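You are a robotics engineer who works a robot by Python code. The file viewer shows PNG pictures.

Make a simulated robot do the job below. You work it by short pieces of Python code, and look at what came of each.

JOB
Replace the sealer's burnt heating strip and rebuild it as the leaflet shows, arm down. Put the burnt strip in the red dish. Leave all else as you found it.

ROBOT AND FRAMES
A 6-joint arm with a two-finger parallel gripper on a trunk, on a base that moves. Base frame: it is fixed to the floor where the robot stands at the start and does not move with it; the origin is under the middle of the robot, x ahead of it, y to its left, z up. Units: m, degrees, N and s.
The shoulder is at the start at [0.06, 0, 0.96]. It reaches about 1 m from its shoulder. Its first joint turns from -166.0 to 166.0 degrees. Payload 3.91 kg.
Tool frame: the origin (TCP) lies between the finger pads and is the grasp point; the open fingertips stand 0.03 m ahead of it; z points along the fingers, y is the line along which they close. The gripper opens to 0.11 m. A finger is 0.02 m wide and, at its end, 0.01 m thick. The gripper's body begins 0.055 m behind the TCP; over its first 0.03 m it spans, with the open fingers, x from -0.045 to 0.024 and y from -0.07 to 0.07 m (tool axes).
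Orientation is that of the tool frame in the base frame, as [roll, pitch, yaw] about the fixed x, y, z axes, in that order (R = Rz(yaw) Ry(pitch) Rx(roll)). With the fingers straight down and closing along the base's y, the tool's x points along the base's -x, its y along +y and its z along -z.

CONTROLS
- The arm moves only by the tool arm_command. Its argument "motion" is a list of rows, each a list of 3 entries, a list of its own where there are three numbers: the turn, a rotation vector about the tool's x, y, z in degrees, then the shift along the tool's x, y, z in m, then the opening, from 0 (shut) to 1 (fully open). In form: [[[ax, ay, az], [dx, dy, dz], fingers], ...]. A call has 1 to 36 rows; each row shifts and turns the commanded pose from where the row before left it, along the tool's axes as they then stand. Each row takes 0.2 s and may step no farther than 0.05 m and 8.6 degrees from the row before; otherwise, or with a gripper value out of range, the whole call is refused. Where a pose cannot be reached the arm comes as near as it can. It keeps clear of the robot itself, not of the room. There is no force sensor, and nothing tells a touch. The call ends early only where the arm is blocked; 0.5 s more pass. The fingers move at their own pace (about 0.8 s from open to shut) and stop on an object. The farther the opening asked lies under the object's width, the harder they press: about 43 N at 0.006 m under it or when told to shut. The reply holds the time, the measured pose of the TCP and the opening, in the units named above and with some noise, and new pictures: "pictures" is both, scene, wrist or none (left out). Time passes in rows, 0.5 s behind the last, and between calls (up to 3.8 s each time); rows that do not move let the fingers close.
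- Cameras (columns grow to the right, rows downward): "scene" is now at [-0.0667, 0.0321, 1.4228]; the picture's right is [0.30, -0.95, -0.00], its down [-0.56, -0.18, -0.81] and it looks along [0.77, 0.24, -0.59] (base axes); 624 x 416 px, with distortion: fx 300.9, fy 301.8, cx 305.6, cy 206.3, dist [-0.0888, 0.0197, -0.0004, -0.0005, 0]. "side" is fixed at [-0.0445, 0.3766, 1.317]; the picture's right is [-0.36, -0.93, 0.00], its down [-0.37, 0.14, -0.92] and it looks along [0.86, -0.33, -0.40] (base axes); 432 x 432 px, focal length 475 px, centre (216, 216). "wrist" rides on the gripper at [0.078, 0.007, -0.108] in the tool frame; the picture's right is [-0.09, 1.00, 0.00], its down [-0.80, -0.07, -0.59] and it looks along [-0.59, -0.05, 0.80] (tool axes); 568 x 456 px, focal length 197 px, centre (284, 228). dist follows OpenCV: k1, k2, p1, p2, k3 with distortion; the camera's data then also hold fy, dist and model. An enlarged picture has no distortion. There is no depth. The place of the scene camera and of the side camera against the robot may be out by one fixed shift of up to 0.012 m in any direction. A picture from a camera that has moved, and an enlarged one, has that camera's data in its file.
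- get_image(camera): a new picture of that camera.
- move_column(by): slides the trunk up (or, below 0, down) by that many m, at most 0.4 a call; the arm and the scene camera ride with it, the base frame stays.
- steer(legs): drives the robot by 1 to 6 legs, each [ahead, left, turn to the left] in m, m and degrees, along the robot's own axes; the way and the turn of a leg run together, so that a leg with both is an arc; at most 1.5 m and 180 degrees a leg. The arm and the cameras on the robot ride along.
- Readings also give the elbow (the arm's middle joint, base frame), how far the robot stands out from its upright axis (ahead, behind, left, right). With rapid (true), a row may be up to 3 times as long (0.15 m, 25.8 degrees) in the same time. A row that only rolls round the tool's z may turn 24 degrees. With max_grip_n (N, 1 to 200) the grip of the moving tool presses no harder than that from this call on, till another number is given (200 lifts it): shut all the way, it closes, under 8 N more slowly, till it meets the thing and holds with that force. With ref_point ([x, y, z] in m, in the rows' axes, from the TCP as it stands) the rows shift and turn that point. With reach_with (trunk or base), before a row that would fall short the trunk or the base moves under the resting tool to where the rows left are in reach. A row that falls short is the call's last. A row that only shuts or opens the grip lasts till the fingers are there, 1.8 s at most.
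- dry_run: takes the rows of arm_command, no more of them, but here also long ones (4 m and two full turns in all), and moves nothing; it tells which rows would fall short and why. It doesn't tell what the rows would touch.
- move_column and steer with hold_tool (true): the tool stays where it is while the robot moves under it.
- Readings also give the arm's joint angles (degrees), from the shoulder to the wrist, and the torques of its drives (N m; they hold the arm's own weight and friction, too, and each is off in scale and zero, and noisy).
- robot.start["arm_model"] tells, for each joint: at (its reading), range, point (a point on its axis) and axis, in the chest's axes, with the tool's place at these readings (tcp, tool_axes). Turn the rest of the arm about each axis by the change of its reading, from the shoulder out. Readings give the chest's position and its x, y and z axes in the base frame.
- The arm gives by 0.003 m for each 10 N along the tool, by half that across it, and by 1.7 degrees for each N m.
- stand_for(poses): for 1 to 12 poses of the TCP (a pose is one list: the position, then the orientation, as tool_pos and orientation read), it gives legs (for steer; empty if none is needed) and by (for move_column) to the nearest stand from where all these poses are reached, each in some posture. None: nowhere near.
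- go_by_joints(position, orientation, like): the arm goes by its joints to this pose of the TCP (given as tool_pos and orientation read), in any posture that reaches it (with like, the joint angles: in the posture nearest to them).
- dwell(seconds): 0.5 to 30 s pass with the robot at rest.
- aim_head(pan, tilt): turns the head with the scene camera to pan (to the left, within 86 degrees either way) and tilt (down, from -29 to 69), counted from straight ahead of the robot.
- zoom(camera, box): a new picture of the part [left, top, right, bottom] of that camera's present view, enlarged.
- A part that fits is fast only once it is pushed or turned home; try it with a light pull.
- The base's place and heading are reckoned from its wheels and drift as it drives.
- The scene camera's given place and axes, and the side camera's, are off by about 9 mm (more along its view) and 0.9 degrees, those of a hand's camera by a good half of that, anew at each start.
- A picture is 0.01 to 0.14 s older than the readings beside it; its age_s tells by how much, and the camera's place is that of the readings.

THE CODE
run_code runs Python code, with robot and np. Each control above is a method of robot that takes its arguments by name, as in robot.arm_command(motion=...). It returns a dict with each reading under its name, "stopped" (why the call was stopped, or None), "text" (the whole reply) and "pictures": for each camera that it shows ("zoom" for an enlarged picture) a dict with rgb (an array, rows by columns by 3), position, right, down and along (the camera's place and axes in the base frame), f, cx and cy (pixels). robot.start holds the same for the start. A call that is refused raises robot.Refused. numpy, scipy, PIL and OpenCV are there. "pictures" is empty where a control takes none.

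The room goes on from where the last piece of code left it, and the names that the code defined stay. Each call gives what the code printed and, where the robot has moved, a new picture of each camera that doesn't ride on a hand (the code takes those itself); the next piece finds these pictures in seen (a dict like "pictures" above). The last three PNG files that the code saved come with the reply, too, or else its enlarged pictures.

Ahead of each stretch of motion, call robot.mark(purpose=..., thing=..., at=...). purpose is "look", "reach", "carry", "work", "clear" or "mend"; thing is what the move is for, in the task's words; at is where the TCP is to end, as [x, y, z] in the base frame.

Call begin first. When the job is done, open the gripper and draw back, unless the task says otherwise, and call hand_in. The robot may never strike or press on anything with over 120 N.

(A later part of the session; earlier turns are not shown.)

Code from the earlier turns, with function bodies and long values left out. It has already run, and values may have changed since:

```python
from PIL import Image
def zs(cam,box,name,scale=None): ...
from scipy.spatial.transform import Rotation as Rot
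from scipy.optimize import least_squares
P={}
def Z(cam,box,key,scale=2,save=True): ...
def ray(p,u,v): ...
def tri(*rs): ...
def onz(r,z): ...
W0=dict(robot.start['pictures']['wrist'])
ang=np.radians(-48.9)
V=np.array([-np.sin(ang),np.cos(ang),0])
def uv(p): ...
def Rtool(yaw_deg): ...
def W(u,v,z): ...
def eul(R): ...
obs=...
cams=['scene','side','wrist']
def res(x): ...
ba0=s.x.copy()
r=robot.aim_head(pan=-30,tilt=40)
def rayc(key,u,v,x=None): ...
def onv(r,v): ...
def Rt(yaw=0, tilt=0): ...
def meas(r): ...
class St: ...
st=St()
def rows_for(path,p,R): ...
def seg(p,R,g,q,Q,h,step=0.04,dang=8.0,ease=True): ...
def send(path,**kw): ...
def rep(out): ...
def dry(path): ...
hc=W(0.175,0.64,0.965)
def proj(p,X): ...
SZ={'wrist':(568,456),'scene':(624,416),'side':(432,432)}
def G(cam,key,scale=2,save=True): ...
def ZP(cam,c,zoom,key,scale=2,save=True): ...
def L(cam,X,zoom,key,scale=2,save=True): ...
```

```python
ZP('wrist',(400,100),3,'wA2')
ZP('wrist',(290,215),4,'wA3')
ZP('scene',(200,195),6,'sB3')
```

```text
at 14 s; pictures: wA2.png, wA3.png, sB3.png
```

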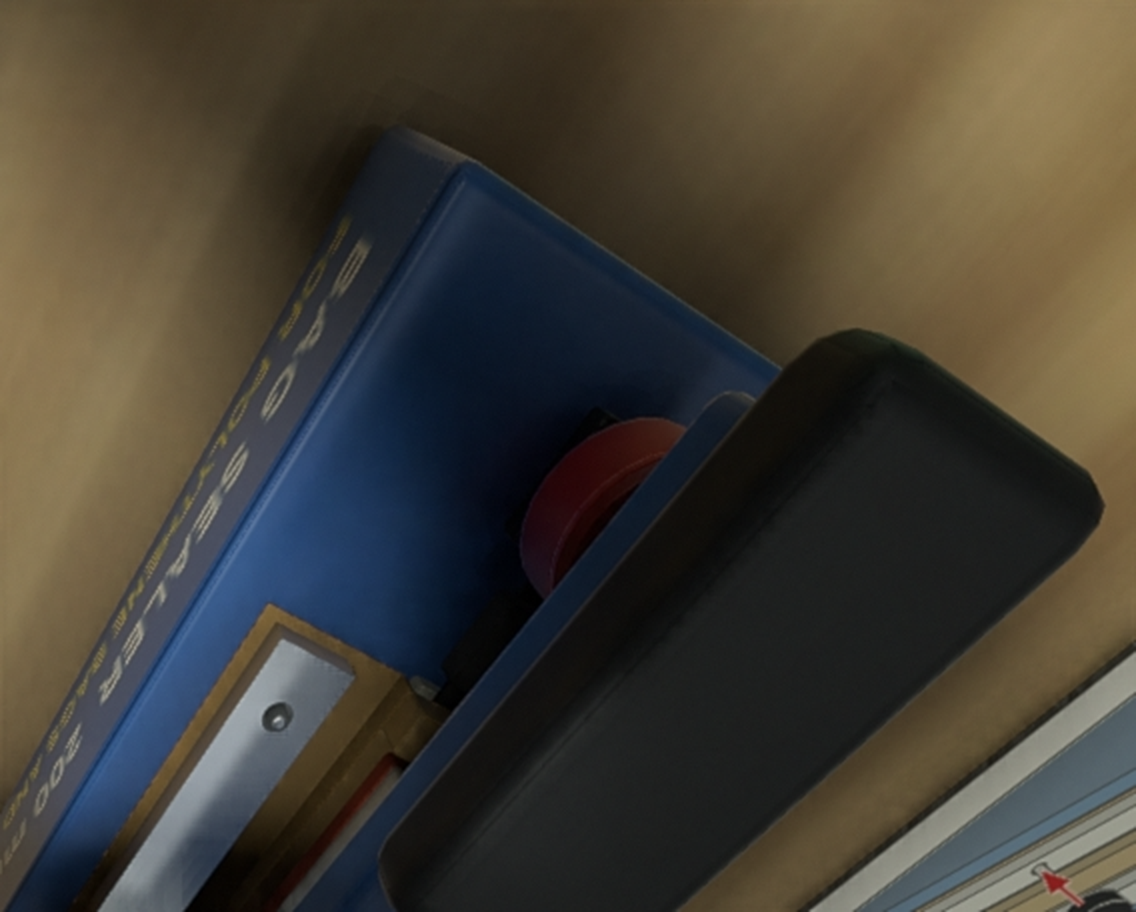

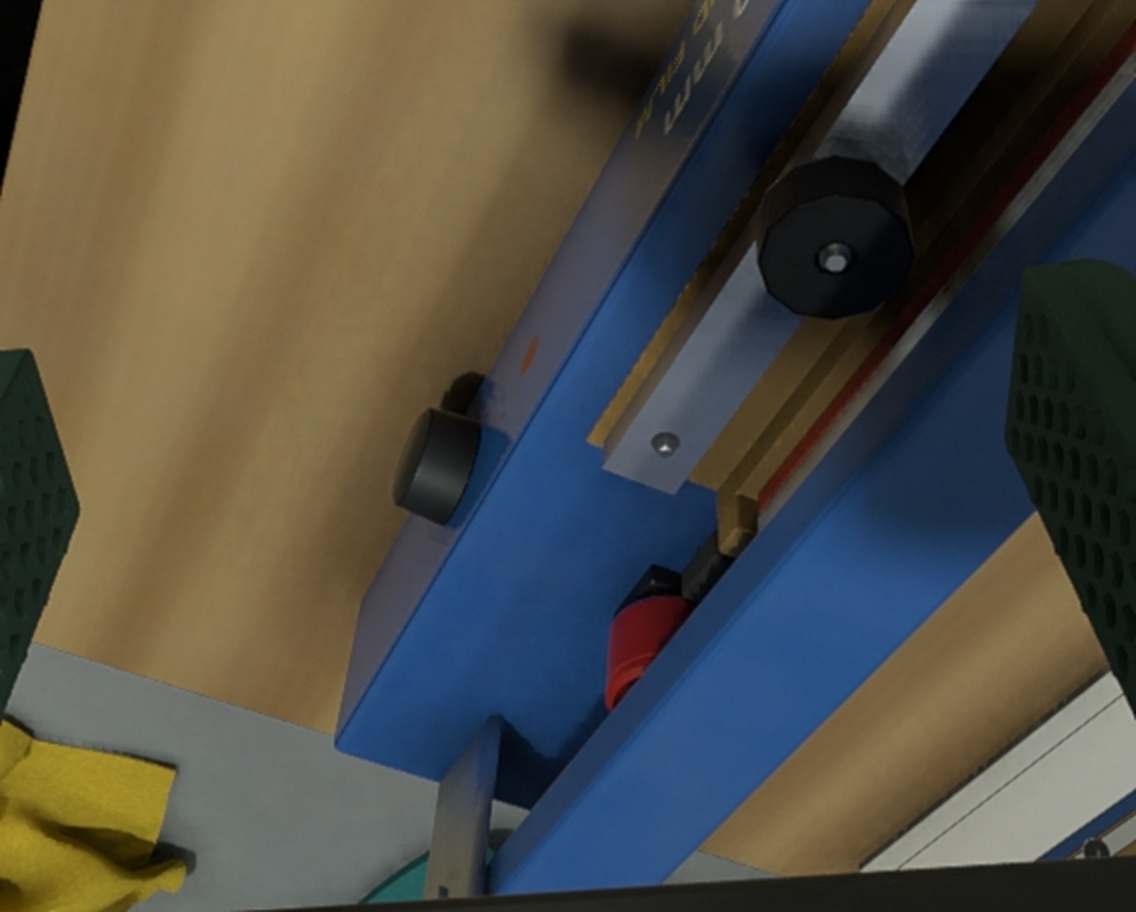

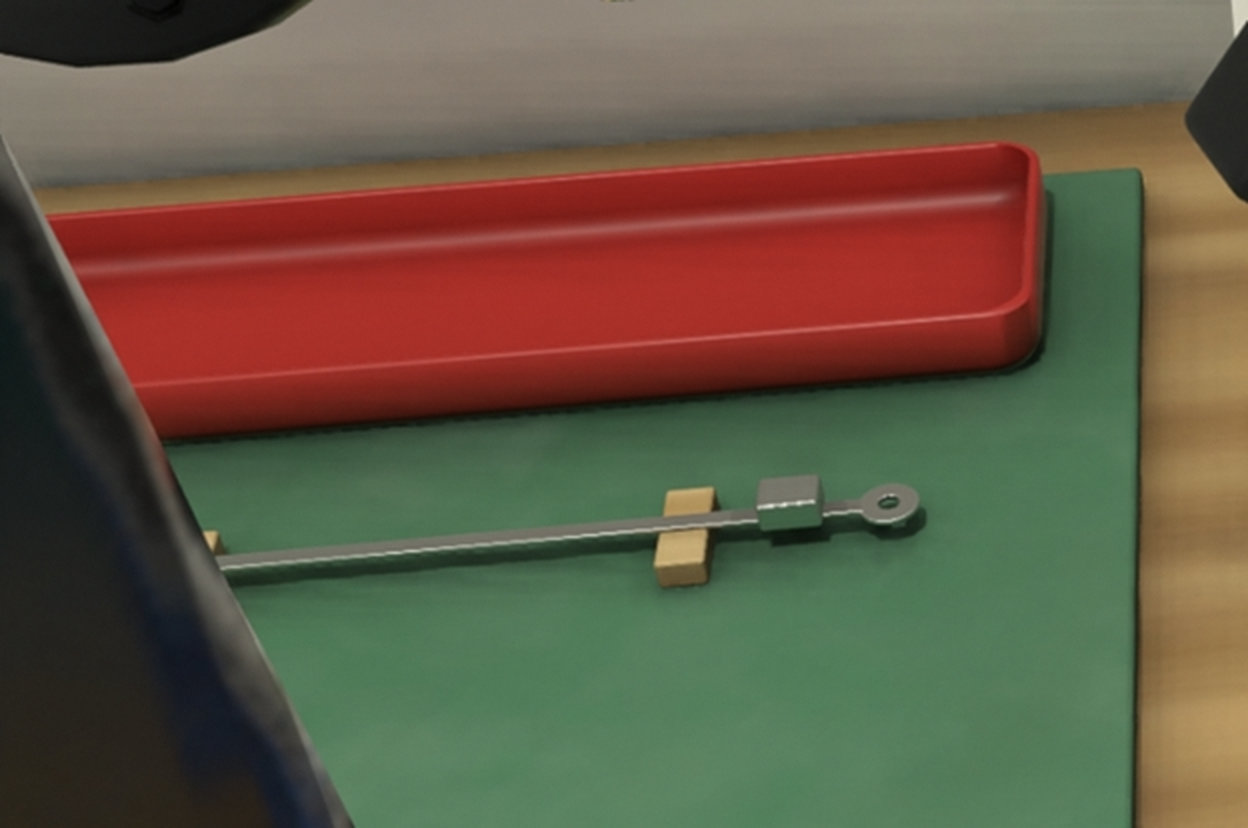

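```python
T0=meas(robot.start)
for k in ['sc1','sd0','sd1','sd2','sc2','sc3','sa','wb','w0','w1','sd3','sd4']:
    P[k]['ep']=0; P[k]['tool']=T0; P[k]['w']=0.1097
for k in ['wA','wA1','wA2','wA3','sB1','sB2','sB3','dB1']: P[k]['w']=0.0941
OB={k:list(v) for k,v in obs.items() if k not in('tray','grey','blue','beige')}
def add(n,*o): OB.setdefault(n,[]).extend(o)
add('pinL',('sB1',552,525),('wA2',279,718)); add('pinR',('sB1',1132,465),('wA3',665,446)); add('knob',('sB1',848,452),('wA3',835,261))
add('coverFL',('sB1',492,605),('wA2',270,604)); add('coverFR',('sB2',490,526),('wA3',588,440)); add('lamp',('sB2',521,654),('wA3',530,356))
add('FLtop',('sB1',197,684),('wA2',466,166)); add('F',('sB1',274,826)); add('B',('sB1',271,771))
add('FRtop',('sB2',1101,506),('wA3',338,746),('sd2',814,388))
add('hinge',('sB2',1015,263),('sd2',656,183))
add('plateBL',('sB2',893,420),('sd2',597,414),('wA3',493,717))
add('plateTR',('sB2',1100,197),('sd2',681,89))
add('bplateTL',('sB2',877,102),('sd2',430,112))
add('barFLtop',('sB1',500,566),('wA2',283,638),('sd1',755,586))
add('barBLtop',('sB1',490,511),('wA2',354,676),('sd1',672,559))
add('barFRtop',('sB2',481,489),('wA3',604,467),('sd2',418,601))
add('barBRtop',('sB2',461,437),('wA3',675,493),('sd2',343,581))
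add('eyeR',('sc2',1073,417),('sB3',889,502))
TOB={'s-2':[('wA',305,592),('dB1',656,133),('sB1',738,63)],'s-1':[('wA',419,586),('dB1',536,146),('sd3',841,231)],'s+1':[('wA',711,568),('dB1',241,174),('sd3',661,258)],'s+2':[('wA',838,561),('dB1',120,186),('sd3',585,268)],
't++':[('sB1',568,213),('dB1',211,582),('wA3',1024,270),('sd3',459,633),('w0',718,381)],'t-+':[('sB1',650,158),('wA3',1006,440)],'t+-':[('dB1',722,534),('wA3',30,350),('sd3',832,559),('w0',426,406)],'t--':[('wA3',79,510)]}
def toolpt(n,q,w):
    if n[0]=='s':
        sgn=1 if n[1]=='+' else -1
        return np.array([q[0],sgn*(q[1] if n[2]=='1' else q[2]),q[3]])
    return np.array([(1 if n[1]=='+' else -1)*q[4],(1 if n[2]=='+' else -1)*(w/2+q[6]),q[5]])
q0=np.array([0.024,0.03,0.055,-0.062,0.009,0.03,0.0]); qs=np.array([0.003,.01,.01,.01,.001,.0005,.0005])
def camfix(p,x):
    # returns corrected origin and rotation applied to rays
    i=cams.index(p['cam']); t=x[6*i:6*i+3]; rv=x[6*i+3:6*i+6]
    A=np.array([p['right'],p['down'],p['along']]).T
    o=np.array(p['position'])+A@t; R=Rot.from_rotvec(A@rv).as_matrix()
    if p.get('ep',1)==0 and p['cam']!='side':
        o,R=odo(o,R,x)
    return o,R
def odo(o,R,x):
    Rz=Rot.from_rotvec([0,0,x[20]]).as_matrix(); c=np.array([0.15,0.06,0])
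    return Rz@(o-c)+c+np.array([x[18],x[19],0]),Rz@R
def solveBA(extra=None,show=True):
    global BA,PT
    names=list(OB); raw={}
    for n in names:
        for o in OB[n]: raw[o]=ray(P[o[0]],o[1],o[2])[1]
    for n in TOB:
        for o in TOB[n]: raw[o]=ray(P[o[0]],o[1],o[2])[1]
    keys=sorted({o[0] for o in raw})
    def res(x,lab=None):
        r=[]
        for i,c in enumerate(cams):
            a,b={'scene':(0.008,0.6),'side':(0.008,0.6),'wrist':(0.004,0.4)}[c]
            r+=list(x[6*i:6*i+3]/a)+list(np.degrees(x[6*i+3:6*i+6])/b)
        r+=[x[18]/0.006,x[19]/0.006,np.degrees(x[20])/1.0]+list((x[21:28]-q0)/qs)
        C={k:camfix(P[k],x) for k in keys}
        pts={n:x[28+3*j:31+3*j] for j,n in enumerate(names)}
        def one(X,o,s,n):
            c,R=C[o[0]]; e=np.cross(X-c,R@raw[o])
            if P[o[0]].get('ep',1)==0: s=s*1.6
            if lab is not None: lab.append((round(np.linalg.norm(e)*1000,2),n,o[0]))
            return list(e/s)
        for n in names:
            for o in OB[n]: r+=one(pts[n],o,0.0004,n)
        for n in TOB:
            for o in TOB[n]:
                p=P[o[0]]; tp,tR=p['tool']
                if p.get('ep',1)==0: tp,tR=odo(tp,tR,x)
                r+=one(tp+tR@toolpt(n,x[21:28],p['w']),o,0.0005,n)
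        for a,b in LEVEL: r.append((pts[a][2]-pts[b][2])/0.0002)
        return np.array(r)
    x0=np.r_[np.zeros(21),q0,np.concatenate([tri(*[ray(P[k],u,v) for k,u,v in OB[n]])[0] for n in names])]
    s=least_squares(res,x0,loss='soft_l1',f_scale=2,x_scale=0.001); BA=s.x
    sd=np.sqrt(np.diag(np.linalg.inv(s.jac.T@s.jac)))
    PT={n:s.x[28+3*j:31+3*j] for j,n in enumerate(names)}
    if show:
        print('cost',s.cost)
        for i,c in enumerate(cams): print(c,s.x[6*i:6*i+3],np.degrees(s.x[6*i+3:6*i+6]))
        print('odo',s.x[18:20],np.degrees(s.x[20]),'tool',s.x[21:28])
        for j,n in enumerate(names): print(n,uv(PT[n]),sd[28+3*j:31+3*j])
        lab=[];res(s.x,lab);print(sorted(lab)[::-1][:10])
LEVEL=[('coverFL','coverFR'),('pinL','pinR'),('FLtop','FRtop'),('barFLtop','barBLtop'),('barFLtop','barFRtop'),('barFLtop','barBRtop')]
solveBA()
def rc(key,u,v):
    o,R=camfix(P[key],BA); return o,R@ray(P[key],u,v)[1]
for k,(a,b) in {'hFL':((350,395),(145,298)),'hBL':((168,345),(97,237)),'hFR':((675,182),(443,230)),'hBR':((495,130),(390,168)),'armFLbot':((388,565),(178,403))}.items():
    x,e=tri(rc('sd1',*a),rc('sc1',*b)); print(k,uv(x),e)
```

```text
cost 36.89908257433137
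scene [0.0038 0.0008 0.0102] [-0.0495  0.7663  0.0217]
side [-0.0007  0.0049  0.0038] [-0.2255  0.3036  0.308 ]
wrist [-0.0008 -0.0035  0.0035] [-0.0341  0.2418  0.3971]
odo [0.0011 0.0007] -0.017842696449694537 tool [ 0.0236  0.025   0.0454 -0.0638  0.0096  0.0297  0.0005]
pinL [0.2102 0.6099 0.906 ] [0.0006 0.0005 0.0008]
pinR [0.3297 0.608  0.906 ] [0.0007 0.0005 0.0008]
knob [0.2702 0.6091 0.9184] [0.0008 0.0004 0.0009]
cornerBL [0.139  0.6866 0.8929] [0.0021 0.0009 0.0016]
coverFL [0.1966 0.5996 0.8962] [0.0006 0.0005 0.0008]
coverFR [0.3435 0.5974 0.8962] [0.0007 0.0006 0.0008]
lamp [0.3496 0.5851 0.8698] [0.0008 0.0006 0.001 ]
FLbot [0.1373 0.5897 0.8434] [0.001  0.0008 0.001 ]
FLtop [0.137  0.5898 0.8939] [0.0006 0.0006 0.0008]
F [0.1494 0.5874 0.8521] [0.0008 0.0007 0.001 ]
B [0.1496 0.5875 0.8692] [0.0009 0.0007 0.001 ]
mat [0.0669 0.5138 0.847 ] [0.001  0.0009 0.0011]
tblFR [0.5331 0.4641 0.8438] [0.0021 0.0011 0.0019]
FRtop [0.4721 0.5843 0.8939] [0.001  0.0009 0.0008]
hinge [0.4542 0.6108 0.9404] [0.0016 0.0008 0.0013]
plateBL [0.4377 0.6141 0.8965] [0.0011 0.0008 0.001 ]
plateTR [0.471  0.6139 0.9533] [0.0017 0.0009 0.0013]
bplateTL [0.4379 0.6515 0.9532] [0.0016 0.0008 0.0013]
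barFLtop [0.1986 0.6025 0.9039] [0.0006 0.0005 0.0008]
barBLtop [0.1988 0.6182 0.9039] [0.0006 0.0005 0.0008]
barFRtop [0.3418 0.6004 0.9039] [0.0007 0.0005 0.0008]
barBRtop [0.3421 0.616  0.9039] [0.0007 0.0005 0.0008]
eyeR [0.0133 0.8115 0.8578] [0.0028 0.003  0.0029]
[(np.float64(1.43), 'tblFR', 'w0'), (np.float64(1.26), 't+-', 'w0'), (np.float64(1.22), 'tblFR', 'sd3'), (np.float64(1.16), 't+-', 'sd3'), (np.float64(1.16), 'mat', 'sa'), (np.float64(1.13), 'FLtop', 'sc1'), (np.float64(1.11), 'coverFL', 'sc1'), (np.float64(1.09), 'pinL', 'w1'), (np.float64(1.03), 'mat', 'sd4'), (np.float64(0.76), 't++', 'w0')]
hFL [0.1353 0.6223 0.966 ] [0.0006, 0.0006]
hBL [0.1344 0.654  0.965 ] [0.0004, 0.0004]
hFR [0.2073 0.6191 0.9669] [0.0012, 0.0012]
hBR [0.2078 0.6528 0.9661] [0.0002, 0.0002]
armFLbot [0.1423 0.6248 0.9333] [0.0004, 0.0004]
at 14 s; pictures: none, as the robot has not moved
```

```python
d=(PT['coverFR']-PT['coverFL'])+(PT['FRtop']-PT['FLtop'])+(PT['pinR']-PT['pinL'])
ang=np.arctan2(d[1],d[0]); print(np.degrees(ang))
U=np.array([np.cos(ang),np.sin(ang),0]);V=np.array([-np.sin(ang),np.cos(ang),0])
for n in PT: print(n,uv(PT[n]))
H={}
for k,(a,b) in {'hFL':((350,395),(145,298)),'hBL':((168,345),(97,237)),'hFR':((675,182),(443,230)),'hBR':((495,130),(390,168))}.items():
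    H[k]=tri(rc('sd1',*a),rc('sc1',*b))[0]; print(k,uv(H[k]))
hc=uv(np.mean(list(H.values()),0)); print(hc)
gp=W(hc[0]-0.006,hc[1],0.968)   # TCP at the handle
zd=Rt(0,30)[:,2]
send(seg(st.p,st.R,st.g,gp-zd*0.06,Rt(0,30),0.62))
G('wrist','wB')
L('scene',gp,5,'sC1')
```

```text
-49.811341275081
pinL [0.2005 0.6132 0.906 ]
pinR [0.3199 0.6132 0.906 ]
knob [0.2605 0.6133 0.9184]
cornerBL [0.1281 0.6887 0.8929]
coverFL [0.1871 0.6026 0.8962]
coverFR [0.3339 0.6027 0.8962]
lamp [0.3403 0.5906 0.8698]
FLbot [0.1279 0.5918 0.8434]
FLtop [0.1276 0.5919 0.8939]
F [0.14   0.5897 0.8521]
B [0.1402 0.5898 0.8692]
mat [0.0587 0.5148 0.847 ]
tblFR [0.5256 0.4725 0.8438]
FRtop [0.4628 0.5918 0.8939]
hinge [0.4444 0.618  0.9404]
plateBL [0.4279 0.621  0.8965]
plateTR [0.4612 0.6213 0.9533]
bplateTL [0.4274 0.6584 0.9532]
barFLtop [0.189  0.6056 0.9039]
barBLtop [0.189  0.6213 0.9039]
barFRtop [0.3322 0.6057 0.9039]
barBRtop [0.3322 0.6214 0.9039]
eyeR [0.0004 0.8116 0.8578]
hFL [0.1254 0.6244 0.966 ]
hBL [0.124  0.6561 0.965 ]
hFR [0.1975 0.6223 0.9669]
hBR [0.1974 0.656  0.9661]
[0.161  0.6397 0.966 ]
t 15.3 uvz [0.1218 0.641  1.0195] err mm [-3.2  1.3 -0.5] deg [-0.09 -0.   -0.04] w 0.0681 tq [0.11, -14.63, 1.05, -7.71, -1.28, 0.11, 0.0] chest 0.96
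at 15 s; pictures: scene, side, wB.png, sC1.png
```

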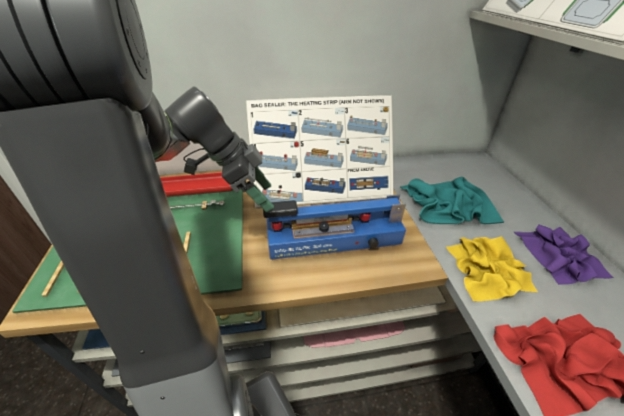

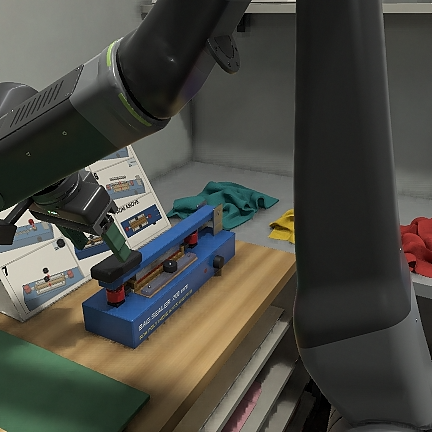

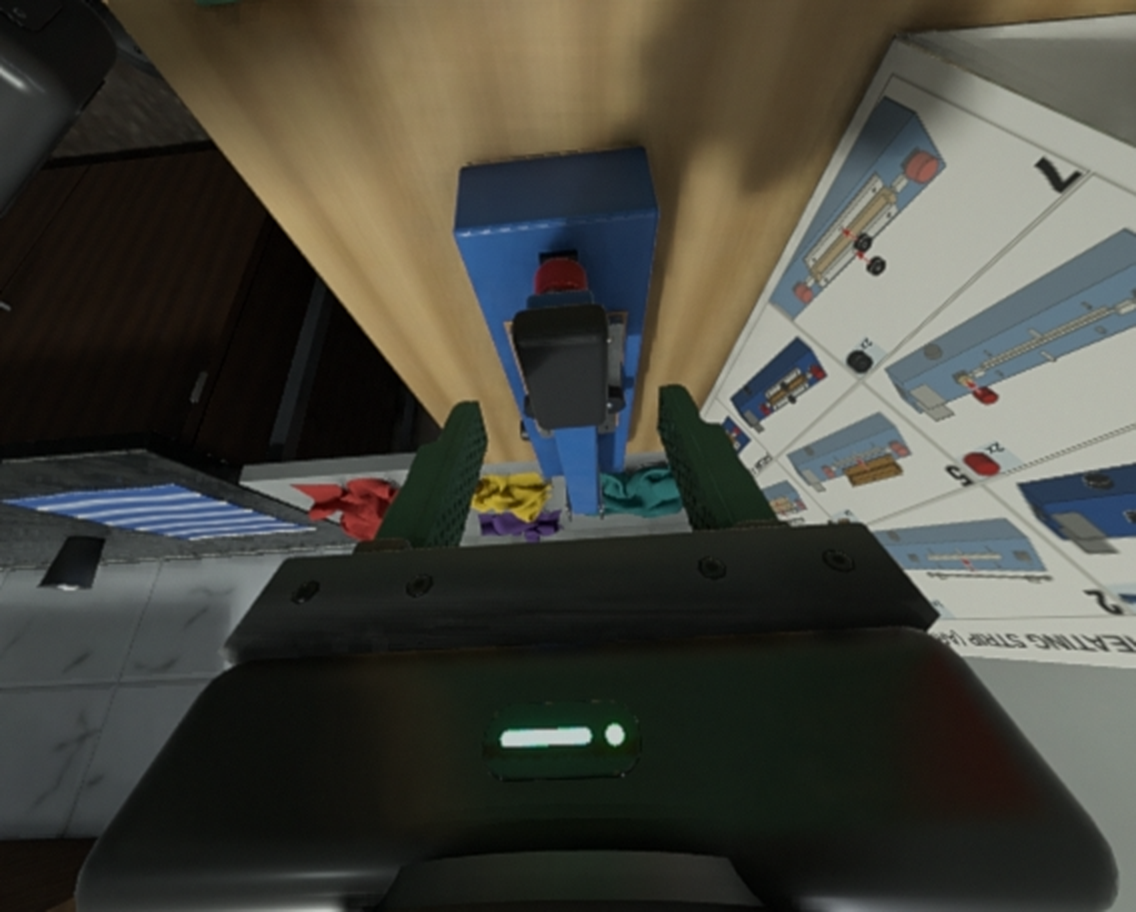

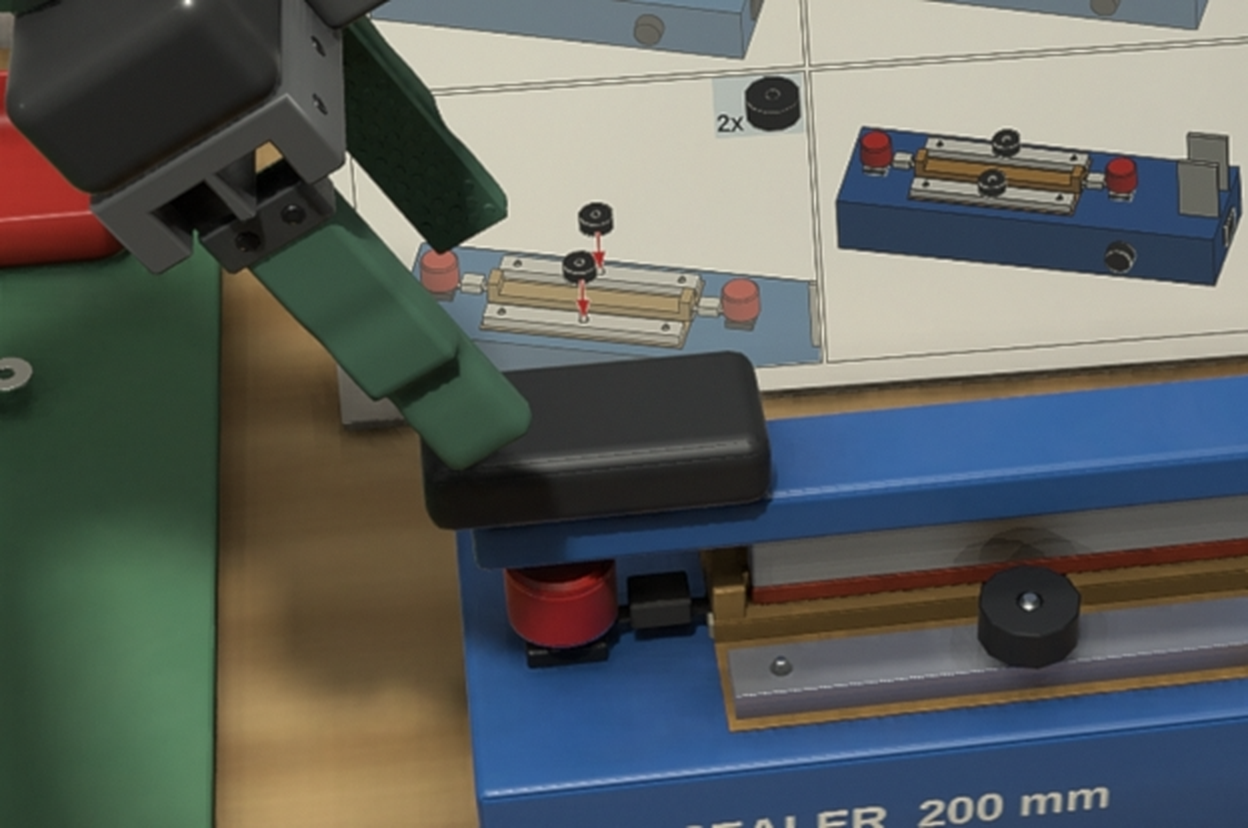

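```python
def camR(p): 
    A=np.array([p['right'],p['down'],p['along']]).T
    u_,s_,vt=np.linalg.svd(A); return u_@vt
# camera in tool frame from the start readings
Rc=np.diag([-1.,1,-1]).T@camR(W0)
for k in ['wA','wA2','wB']:
    tp,tR=P[k]['tool']; print(k,tR.T@(P[k]['position']-tp),np.degrees(Rot.from_matrix(Rc.T@tR.T@camR(P[k])).as_rotvec()))
print(T0[1].T@(W0['position']-T0[0]))
for i in range(4):
    q=robot.get_image(camera='wrist'); p=q['pictures']['wrist']; print(q['taken'],uv(p['position']),p['along'],p['right'])
print(uv(P['wB']['position']),P['wB']['along'])
ZP('wrist',(283,170),3,'wB1')
print(st.last['text'])
```

```text
wA [ 0.0788  0.0062 -0.1101] [-0.1708 -0.0445  0.0623]
wA2 [ 0.0788  0.0062 -0.1101] [-0.1708 -0.0445  0.0623]
wB [ 0.0781  0.0051 -0.109 ] [-0.1609  0.0079  0.0082]
[ 0.078   0.0061 -0.1076]
 [-0.0003  0.6463  1.0748] [ 0.5503 -0.7333 -0.3993] [0.8102 0.5846 0.043 ]
 [-0.0003  0.6463  1.0748] [ 0.5503 -0.7333 -0.3993] [0.8102 0.5846 0.043 ]
 [-0.0003  0.6463  1.0748] [ 0.5503 -0.7333 -0.3993] [0.8102 0.5846 0.043 ]
 [-0.0003  0.6463  1.0748] [ 0.5503 -0.7333 -0.3993] [0.8102 0.5846 0.043 ]
[-0.0003  0.6463  1.0748] [ 0.5503 -0.7333 -0.3993]
time: 15.3
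tool_pos: [0.5683, 0.3206, 1.0195]
orientation: [-179.9, 30.0, 130.2]
gripper_width: 0.0681
joint angles: [13.2, 21.5, 0.0, 96.4, -31.7, 70.2, 111.8]
joint torques: [0.11, -14.63, 1.05, -7.71, -1.28, 0.11, 0.0]
elbow: [0.2524, 0.2003, 1.3785]
joints allow a turn about the tool's z of: [60.0, -280.0]
trunk travel left (down, up): [-0.375, 0.165]
robot x, y, heading: [0.1544, 0.0648, 61.8]
stands out: [0.504, 0.28, 0.28, 0.284]
chest position: [0.1557, 0.063, 0.96]
chest axes: [[0.4682, 0.8836, -0.0006], [-0.8836, 0.4682, 0.0004], [0.0007, 0.0003, 1.0]]
head pan, tilt: [-30.1, 39.9]
at 15 s; pictures: wB1.png
```

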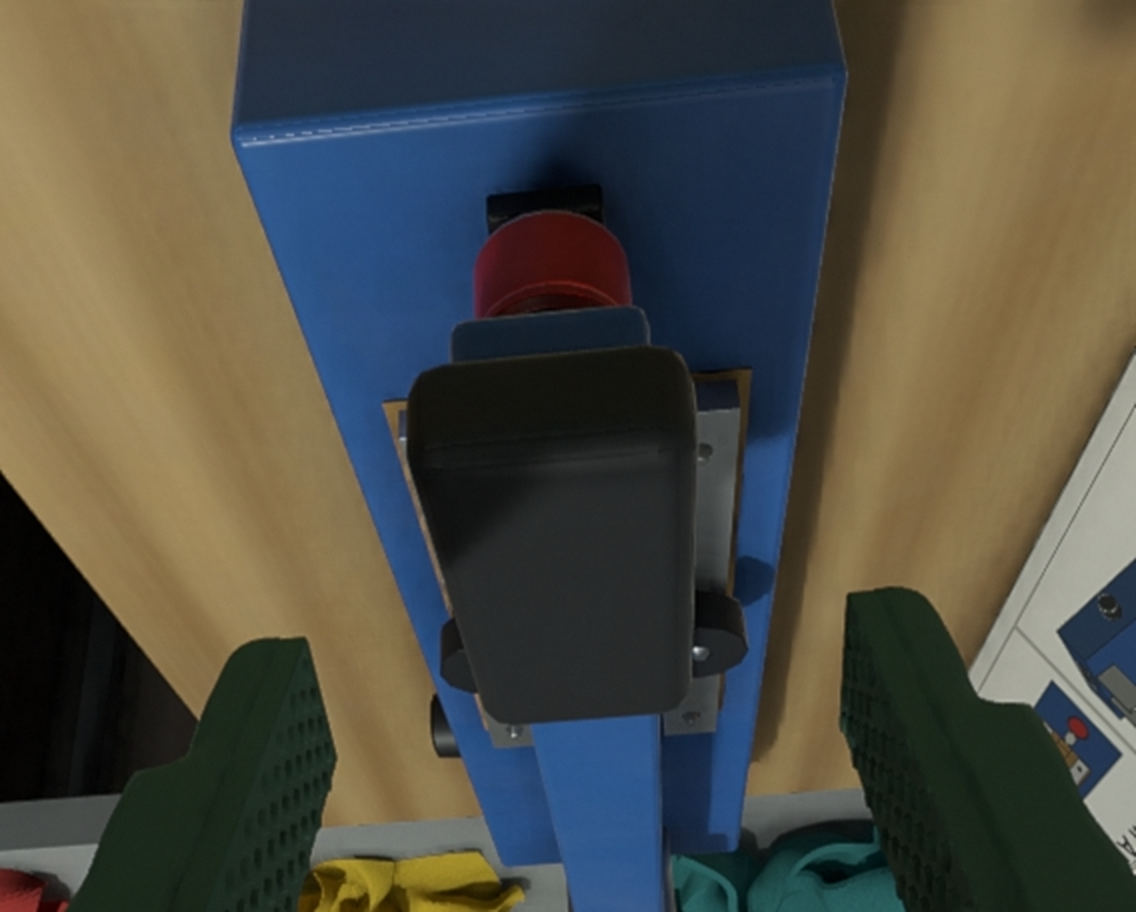

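```python
r=robot.dwell(seconds=0.5); rep(r); print(r['text'])
p=robot.get_image(camera='wrist')['pictures']['wrist']; tp,tR=meas(r)
print(uv(p['position']),tR.T@(p['position']-tp),np.degrees(Rot.from_matrix(Rc.T@tR.T@camR(p)).as_rotvec()))
for n,(u_,v_,z_) in {'hL-':(410,420,0.961),'hL+':(696,400,0.961),'hR-':(482,705,0.963),'hR+':(692,690,0.963),'FLtop':(235,135,0.8939),'BLtop':(845,72,0.8939),'covFL':(384,403,0.8962),'covBL':(751,370,0.8962),'knobB':(700,653,0.9184),'pinR':(514,732,0.906)}.items():
    print(n,uv(onz(rc('wB1',u_,v_),z_)))
```

```text
t 15.8 uvz [0.1219 0.641  1.0196] err mm [-3.2  1.3 -0.4] deg [-0.09  0.1   0.06] w 0.0681 tq [-0.27, -14.51, 0.95, -7.87, -1.37, 0.18, -0.01] chest 0.96
time: 15.8
tool_pos: [0.5683, 0.3205, 1.0196]
orientation: [-179.9, 29.9, 130.3]
gripper_width: 0.0681
joint angles: [13.2, 21.4, 0.0, 96.4, -31.6, 70.1, 111.7]
joint torques: [-0.27, -14.51, 0.95, -7.87, -1.37, 0.18, -0.01]
elbow: [0.257, 0.2004, 1.3768]
trunk travel left (down, up): [-0.375, 0.165]
robot x, y, heading: [0.1544, 0.0648, 61.8]
stands out: [0.504, 0.28, 0.28, 0.284]
chest position: [0.1557, 0.0631, 0.96]
chest axes: [[0.4682, 0.8836, -0.0007], [-0.8836, 0.4682, 0.0004], [0.0007, 0.0004, 1.0]]
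head pan, tilt: [-30.1, 39.9]
[-0.0002  0.6461  1.075 ] [ 0.0782  0.0052 -0.1089] [-0.2024 -0.0129  0.0104]
hL- [0.1221 0.6203 0.961 ]
hL+ [0.1233 0.658  0.961 ]
hR- [0.1977 0.6186 0.963 ]
hR+ [0.1985 0.6585 0.963 ]
FLtop [0.1283 0.5904 0.8939]
BLtop [0.1285 0.6875 0.8939]
covFL [0.188  0.6011 0.8962]
covBL [0.1885 0.6763 0.8962]
knobB [0.2615 0.6655 0.9184]
pinR [0.3208 0.6114 0.906 ]
at 16 s; pictures: scene, side
```

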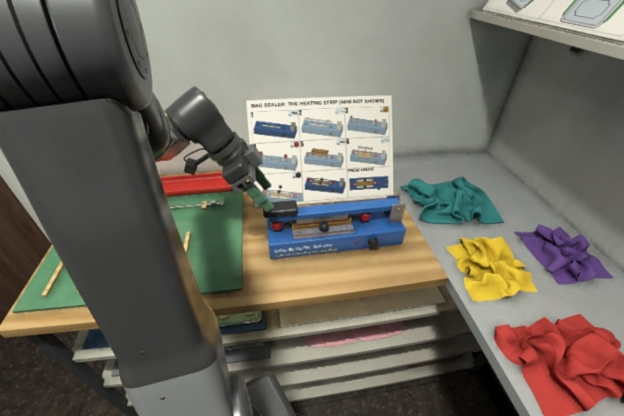

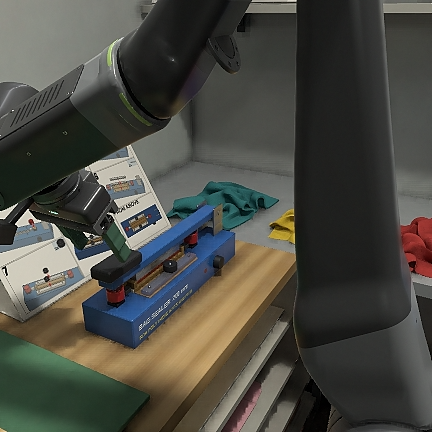

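```python
def mk(purpose,thing,p): robot.mark(purpose=purpose,thing=thing,at=[float(a) for a in p])
def grip(g,**kw): return send([(st.p.copy(),st.R.copy(),g)],**kw)
gp=W(0.158,0.6387,0.968)
send(seg(st.p,st.R,st.g,gp,st.R,0.55,step=0.02))
grip(0.0,max_grip_n=10)
off=uv(st.p)-np.array([0.161,0.6387,0.957])   # commanded TCP relative to the handle's centre
hinge=np.array([0.4444,0.9404]); rad=np.array([0.161,0.957])-hinge
def armpos(a):
    a=np.radians(a); c,s=np.cos(a),np.sin(a)
    q=hinge+np.array([c*rad[0]+s*rad[1],-s*rad[0]+c*rad[1]])
    return W(q[0]+off[0],0.6387+off[1],q[1]+off[2])
mk('work',"the sealer's arm",armpos(95))
send([(armpos(a),Rt(0,30),0.0) for a in [1.5,4,8,13,18,23,28,32,35]])
G('wrist','a')
L('scene',W(0.29,0.64,0.98),3,'b')
```

```text
t 17.1 uvz [0.153  0.6388 0.966 ] err mm [-5.   0.1 -2. ] deg [-0.17 -0.   -0.09] w 0.0608 tq [-0.8, -14.94, 0.98, -6.89, -1.34, 0.11, 0.08] chest 0.96
t 19.0 uvz [0.1546 0.6399 0.9651] err mm [-3.4  1.2 -2.9] deg [0.09 0.2  0.06] w 0.0397 tq [-0.3, -15.51, 1.04, -8.28, -1.75, -0.16, 0.0] chest 0.96
t 21.2 uvz [0.2171 0.6385 1.1257] err mm [-1.7 -0.2 -1.8] deg [-0.    0.7   0.01] w 0.0398 tq [0.86, -15.56, 0.98, -10.54, -2.97, -0.01, 0.02] chest 0.96
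at 21 s; pictures: scene, side, a.png, b.png
```

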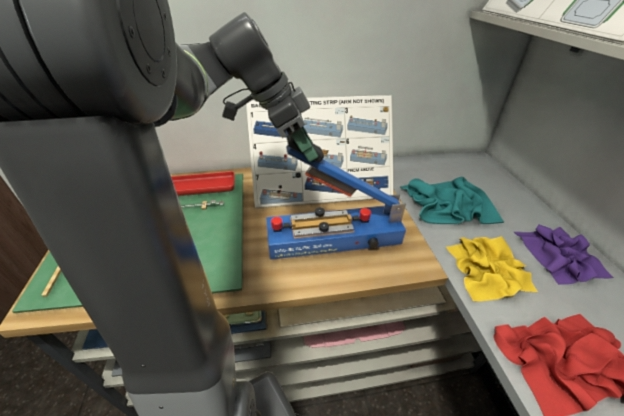

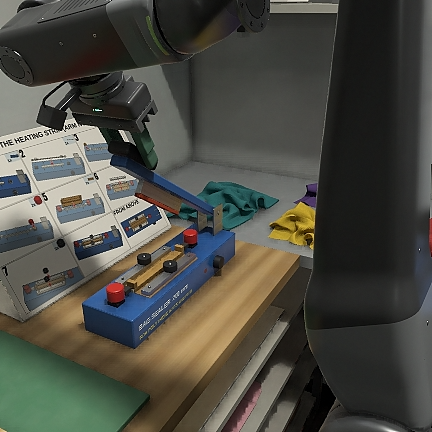

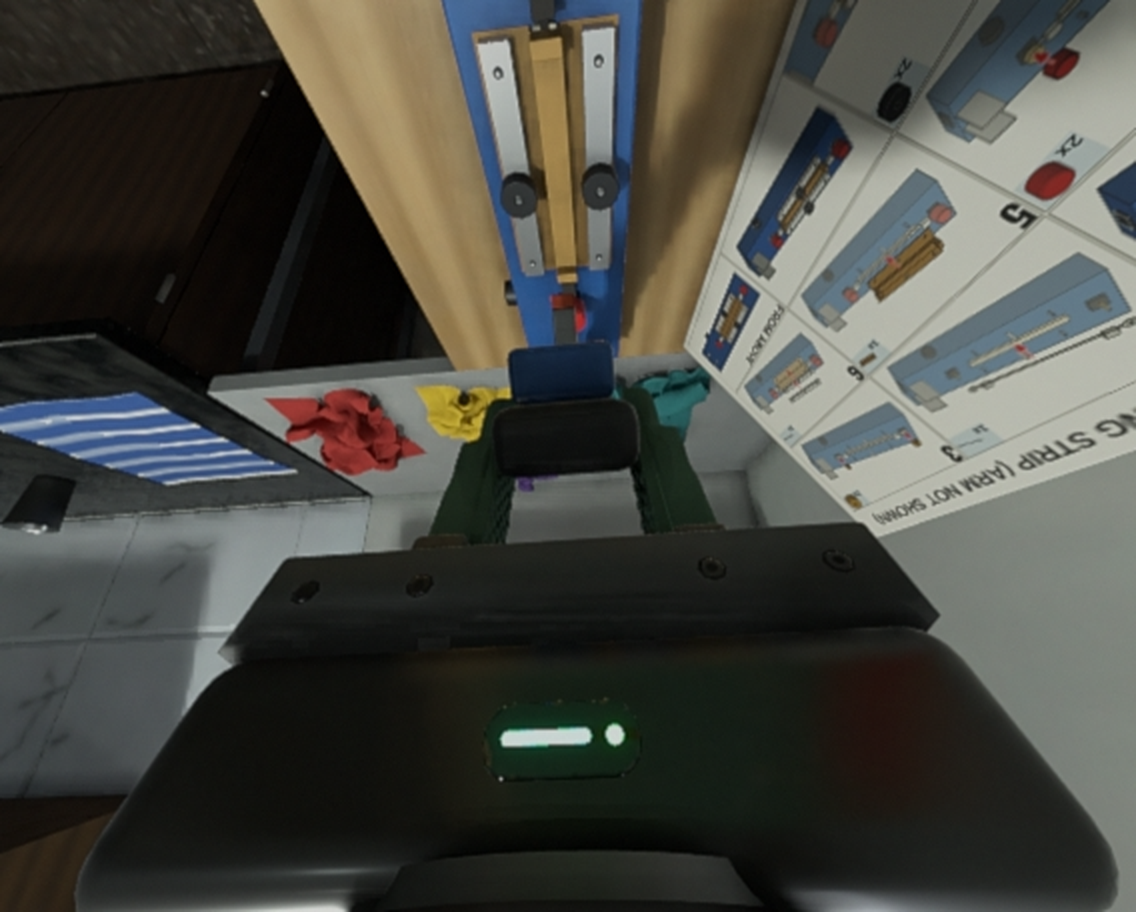

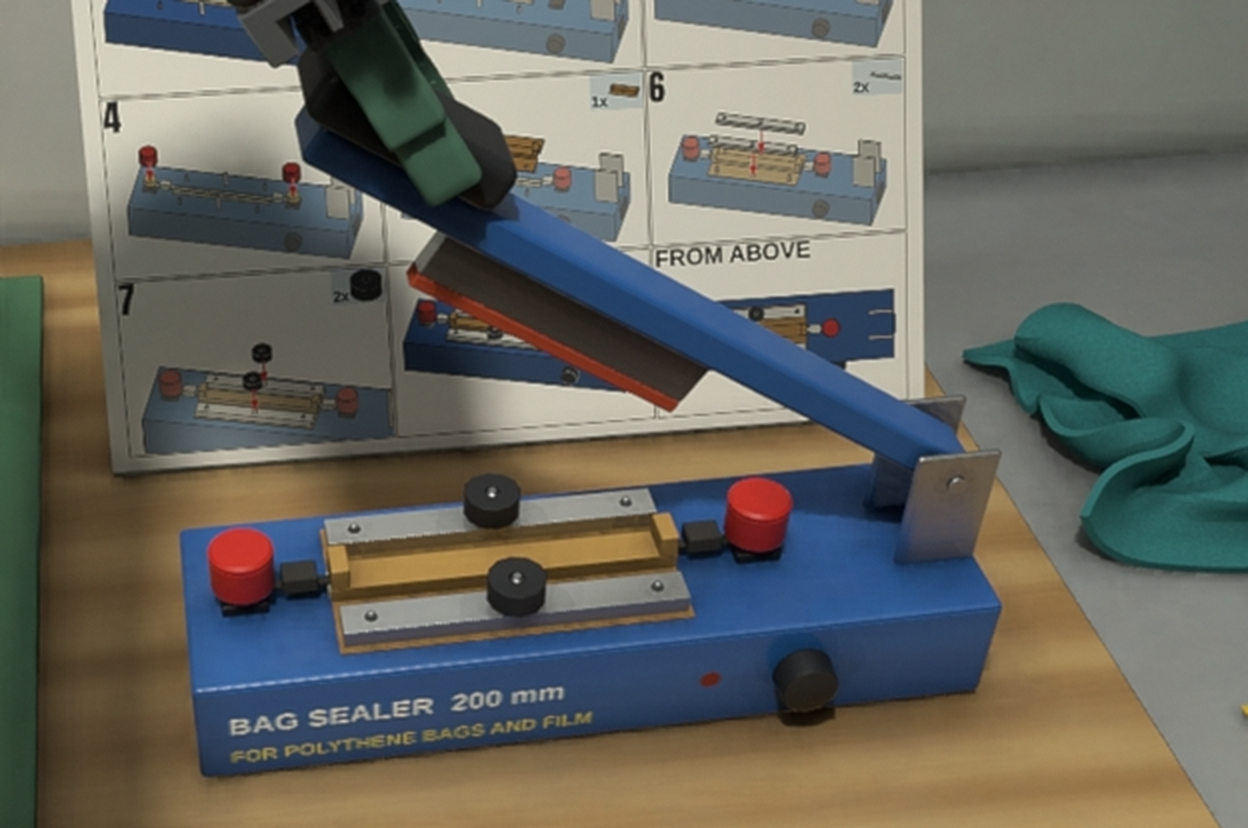

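```python
ZP('wrist',(275,75),3,'wC1'); 
tp,tR=P['wC1']['tool']; print(tR.T@(P['wC1']['position']-tp),np.degrees(Rot.from_matrix(Rc.T@tR.T@camR(P['wC1'])).as_rotvec()))
send([(armpos(a),Rt(0,30),0.0) for a in [38,43,49,55,61,67,73,78,83,86,88]])
L('scene',W(0.40,0.64,1.08),2,'b')
G('wrist','a')
tp,tR=P['a']['tool']; print(tR.T@(P['a']['position']-tp),np.degrees(Rot.from_matrix(Rc.T@tR.T@camR(P['a'])).as_rotvec()))
```

```text
[ 0.0774  0.0081 -0.1109] [ 0.0133 -0.1544 -0.1101]
t 24.0 uvz [0.4467 0.6399 1.2334] err mm [-1.4  1.2 -1.8] deg [-0.26 -0.1   0.26] w 0.0221 tq [-0.55, -19.42, 1.07, -9.78, -1.55, -0.39, 0.07] chest 0.9609
[ 0.0759  0.0046 -0.1089] [ 0.0561 -0.1449  0.0455]
at 25 s; pictures: scene, side, wC1.png, b.png, a.png
```

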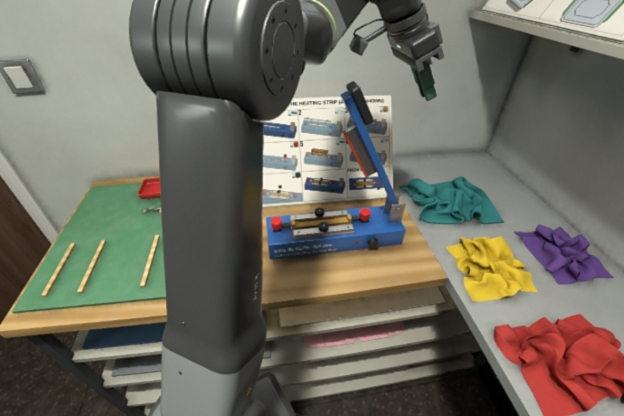

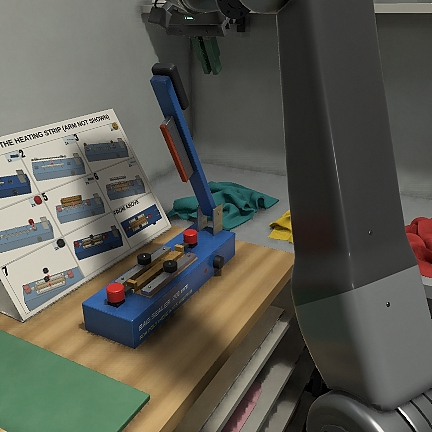

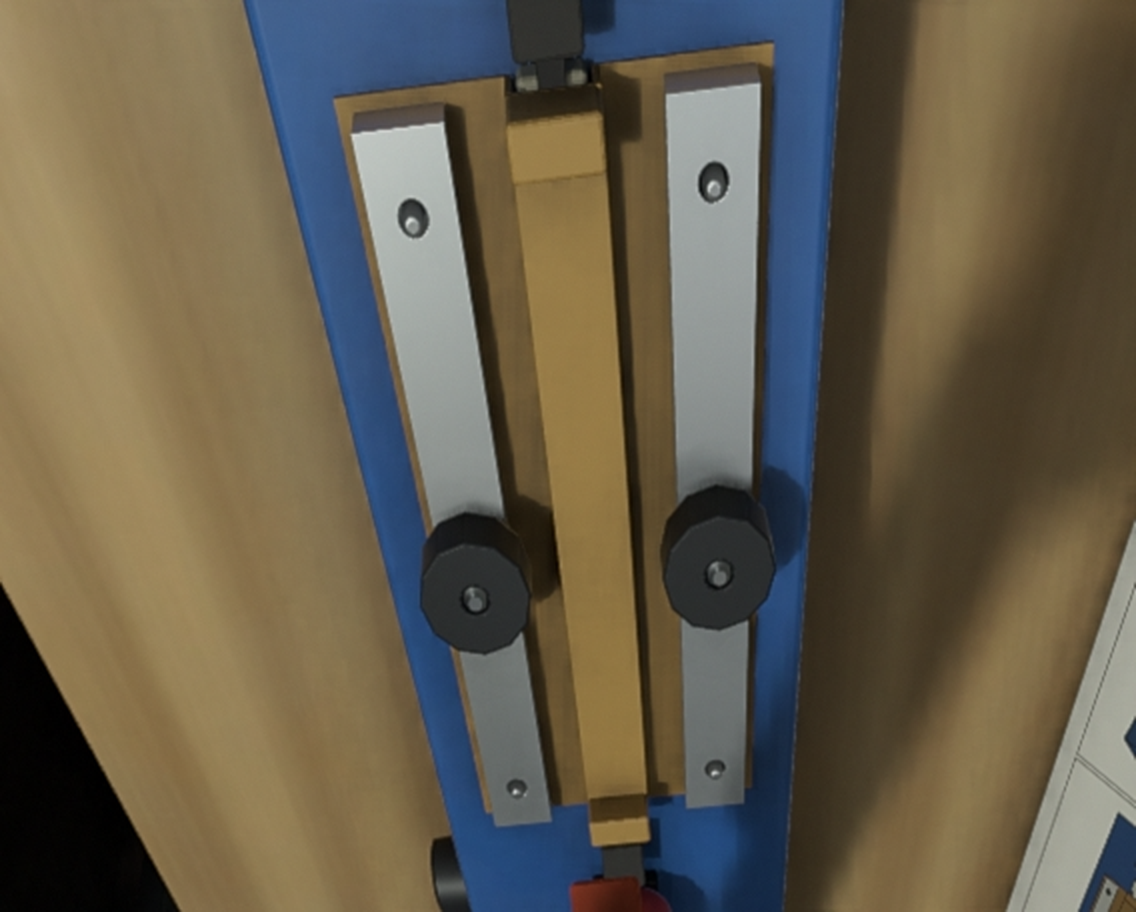

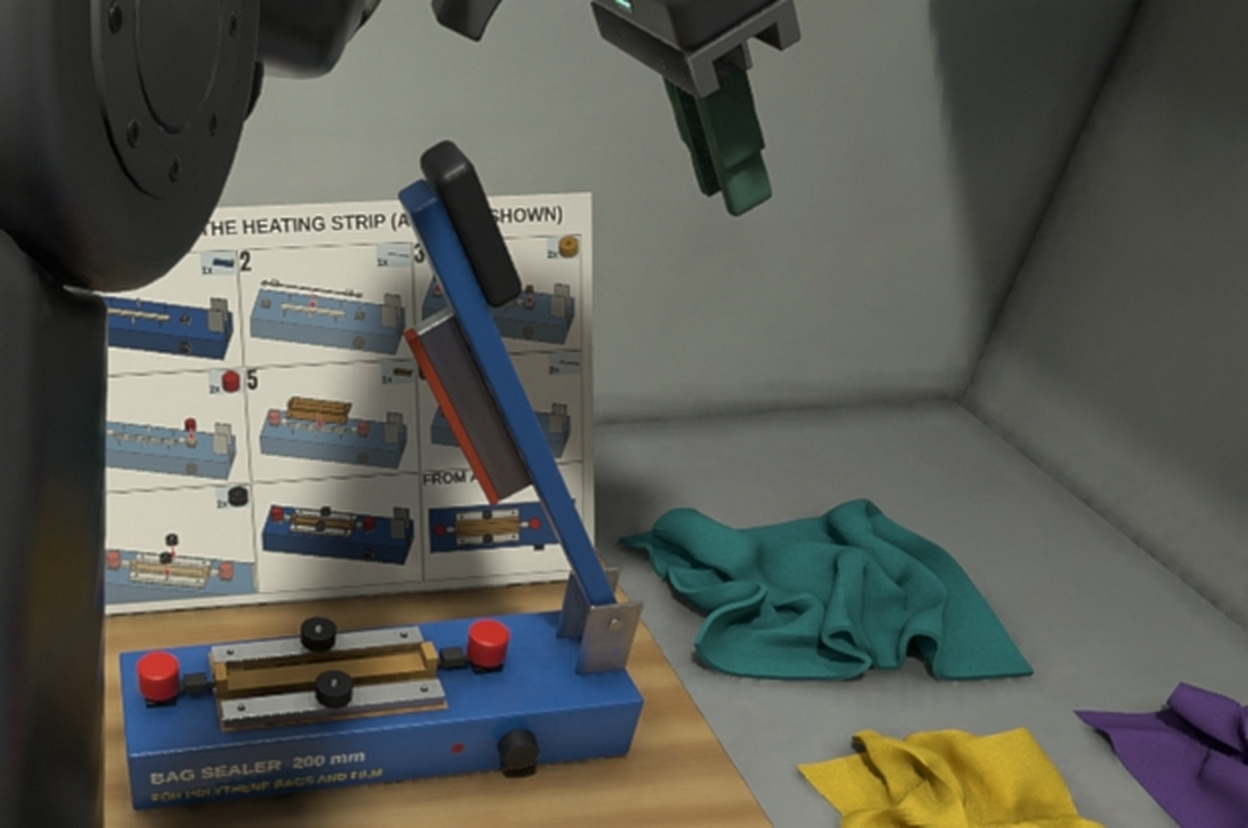

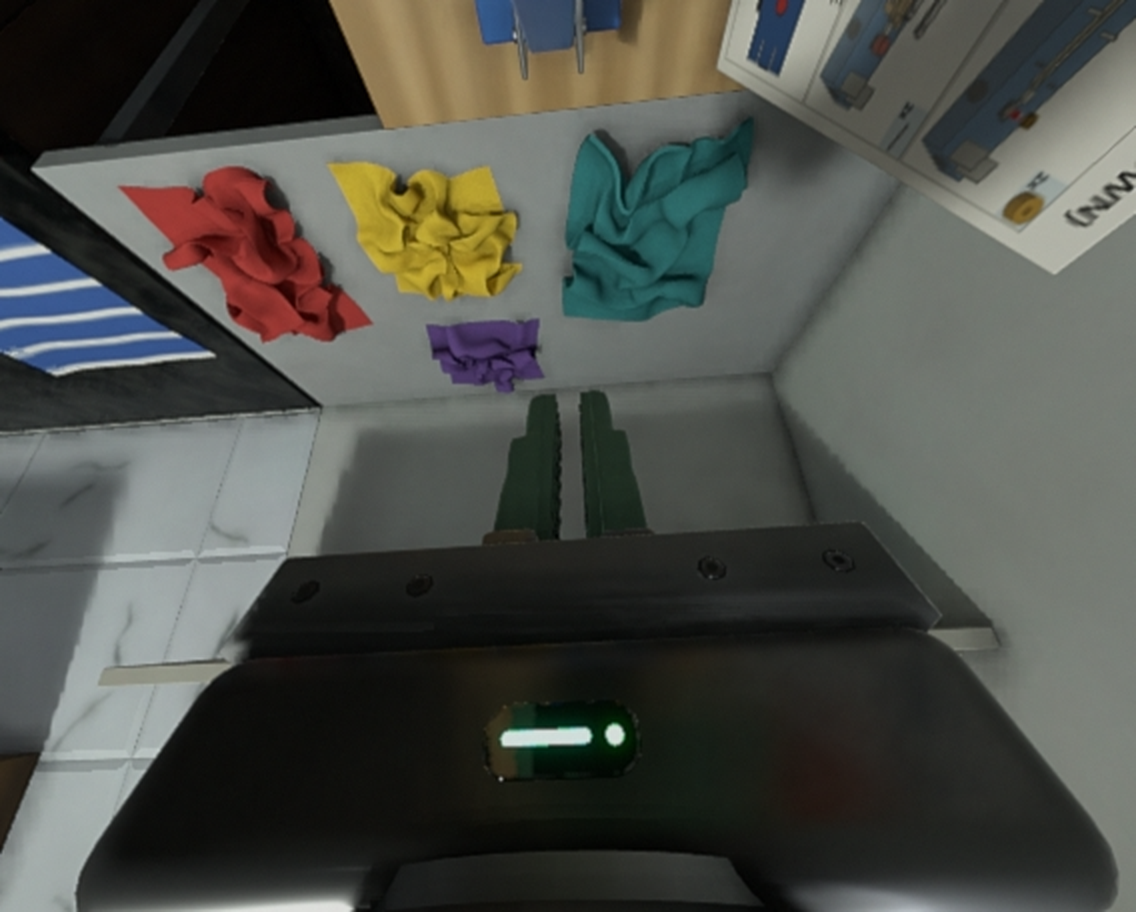

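```python
P['sD0']=P['b']
L('scene',W(0.29,0.64,0.98),3,'tmp',save=False)
def angle_of(key,px,v,ref):
    q=uv(onv(rc(key,*px),v)); a=np.array([q[0],q[2]])-hinge; b=np.array(ref)-hinge
    return q,np.degrees(np.arctan2(a[1],-a[0])-np.arctan2(b[1],-b[0])),np.linalg.norm(a),np.linalg.norm(b)
# front-left bottom corner of the blue arm; closed position from sB1
q=uv(onv(rc('sB1',195,413),0.626)); print(q); ref=[q[0],q[2]]
print('35 stop',angle_of('tmp',(303,165),0.626,ref))
print('now',angle_of('sD0',(399,197),0.626,ref))
print('tips then',uv(onv(rc('tmp',438,205),0.612)),uv(onv(rc('tmp',481,178),0.612)))
L('side',W(0.44,0.64,0.95),6,'a')
L('scene',W(0.44,0.64,0.95),6,'b')
L('side',W(0.36,0.64,1.22),3,'c')
```

```text
[0.1321 0.626  0.934 ]
35 stop (array([0.1814, 0.626 , 1.1074]), np.float64(33.582523918257536), np.float64(0.3115544248304305), np.float64(0.31234950284132235))
now (array([0.2796, 0.626 , 1.2192]), np.float64(60.59301529904902), np.float64(0.3238856666571794), np.float64(0.31234950284132235))
tips then [0.225  0.612  1.0966] [0.2394 0.612  1.1058]
at 25 s; pictures: a.png, b.png, c.png
```

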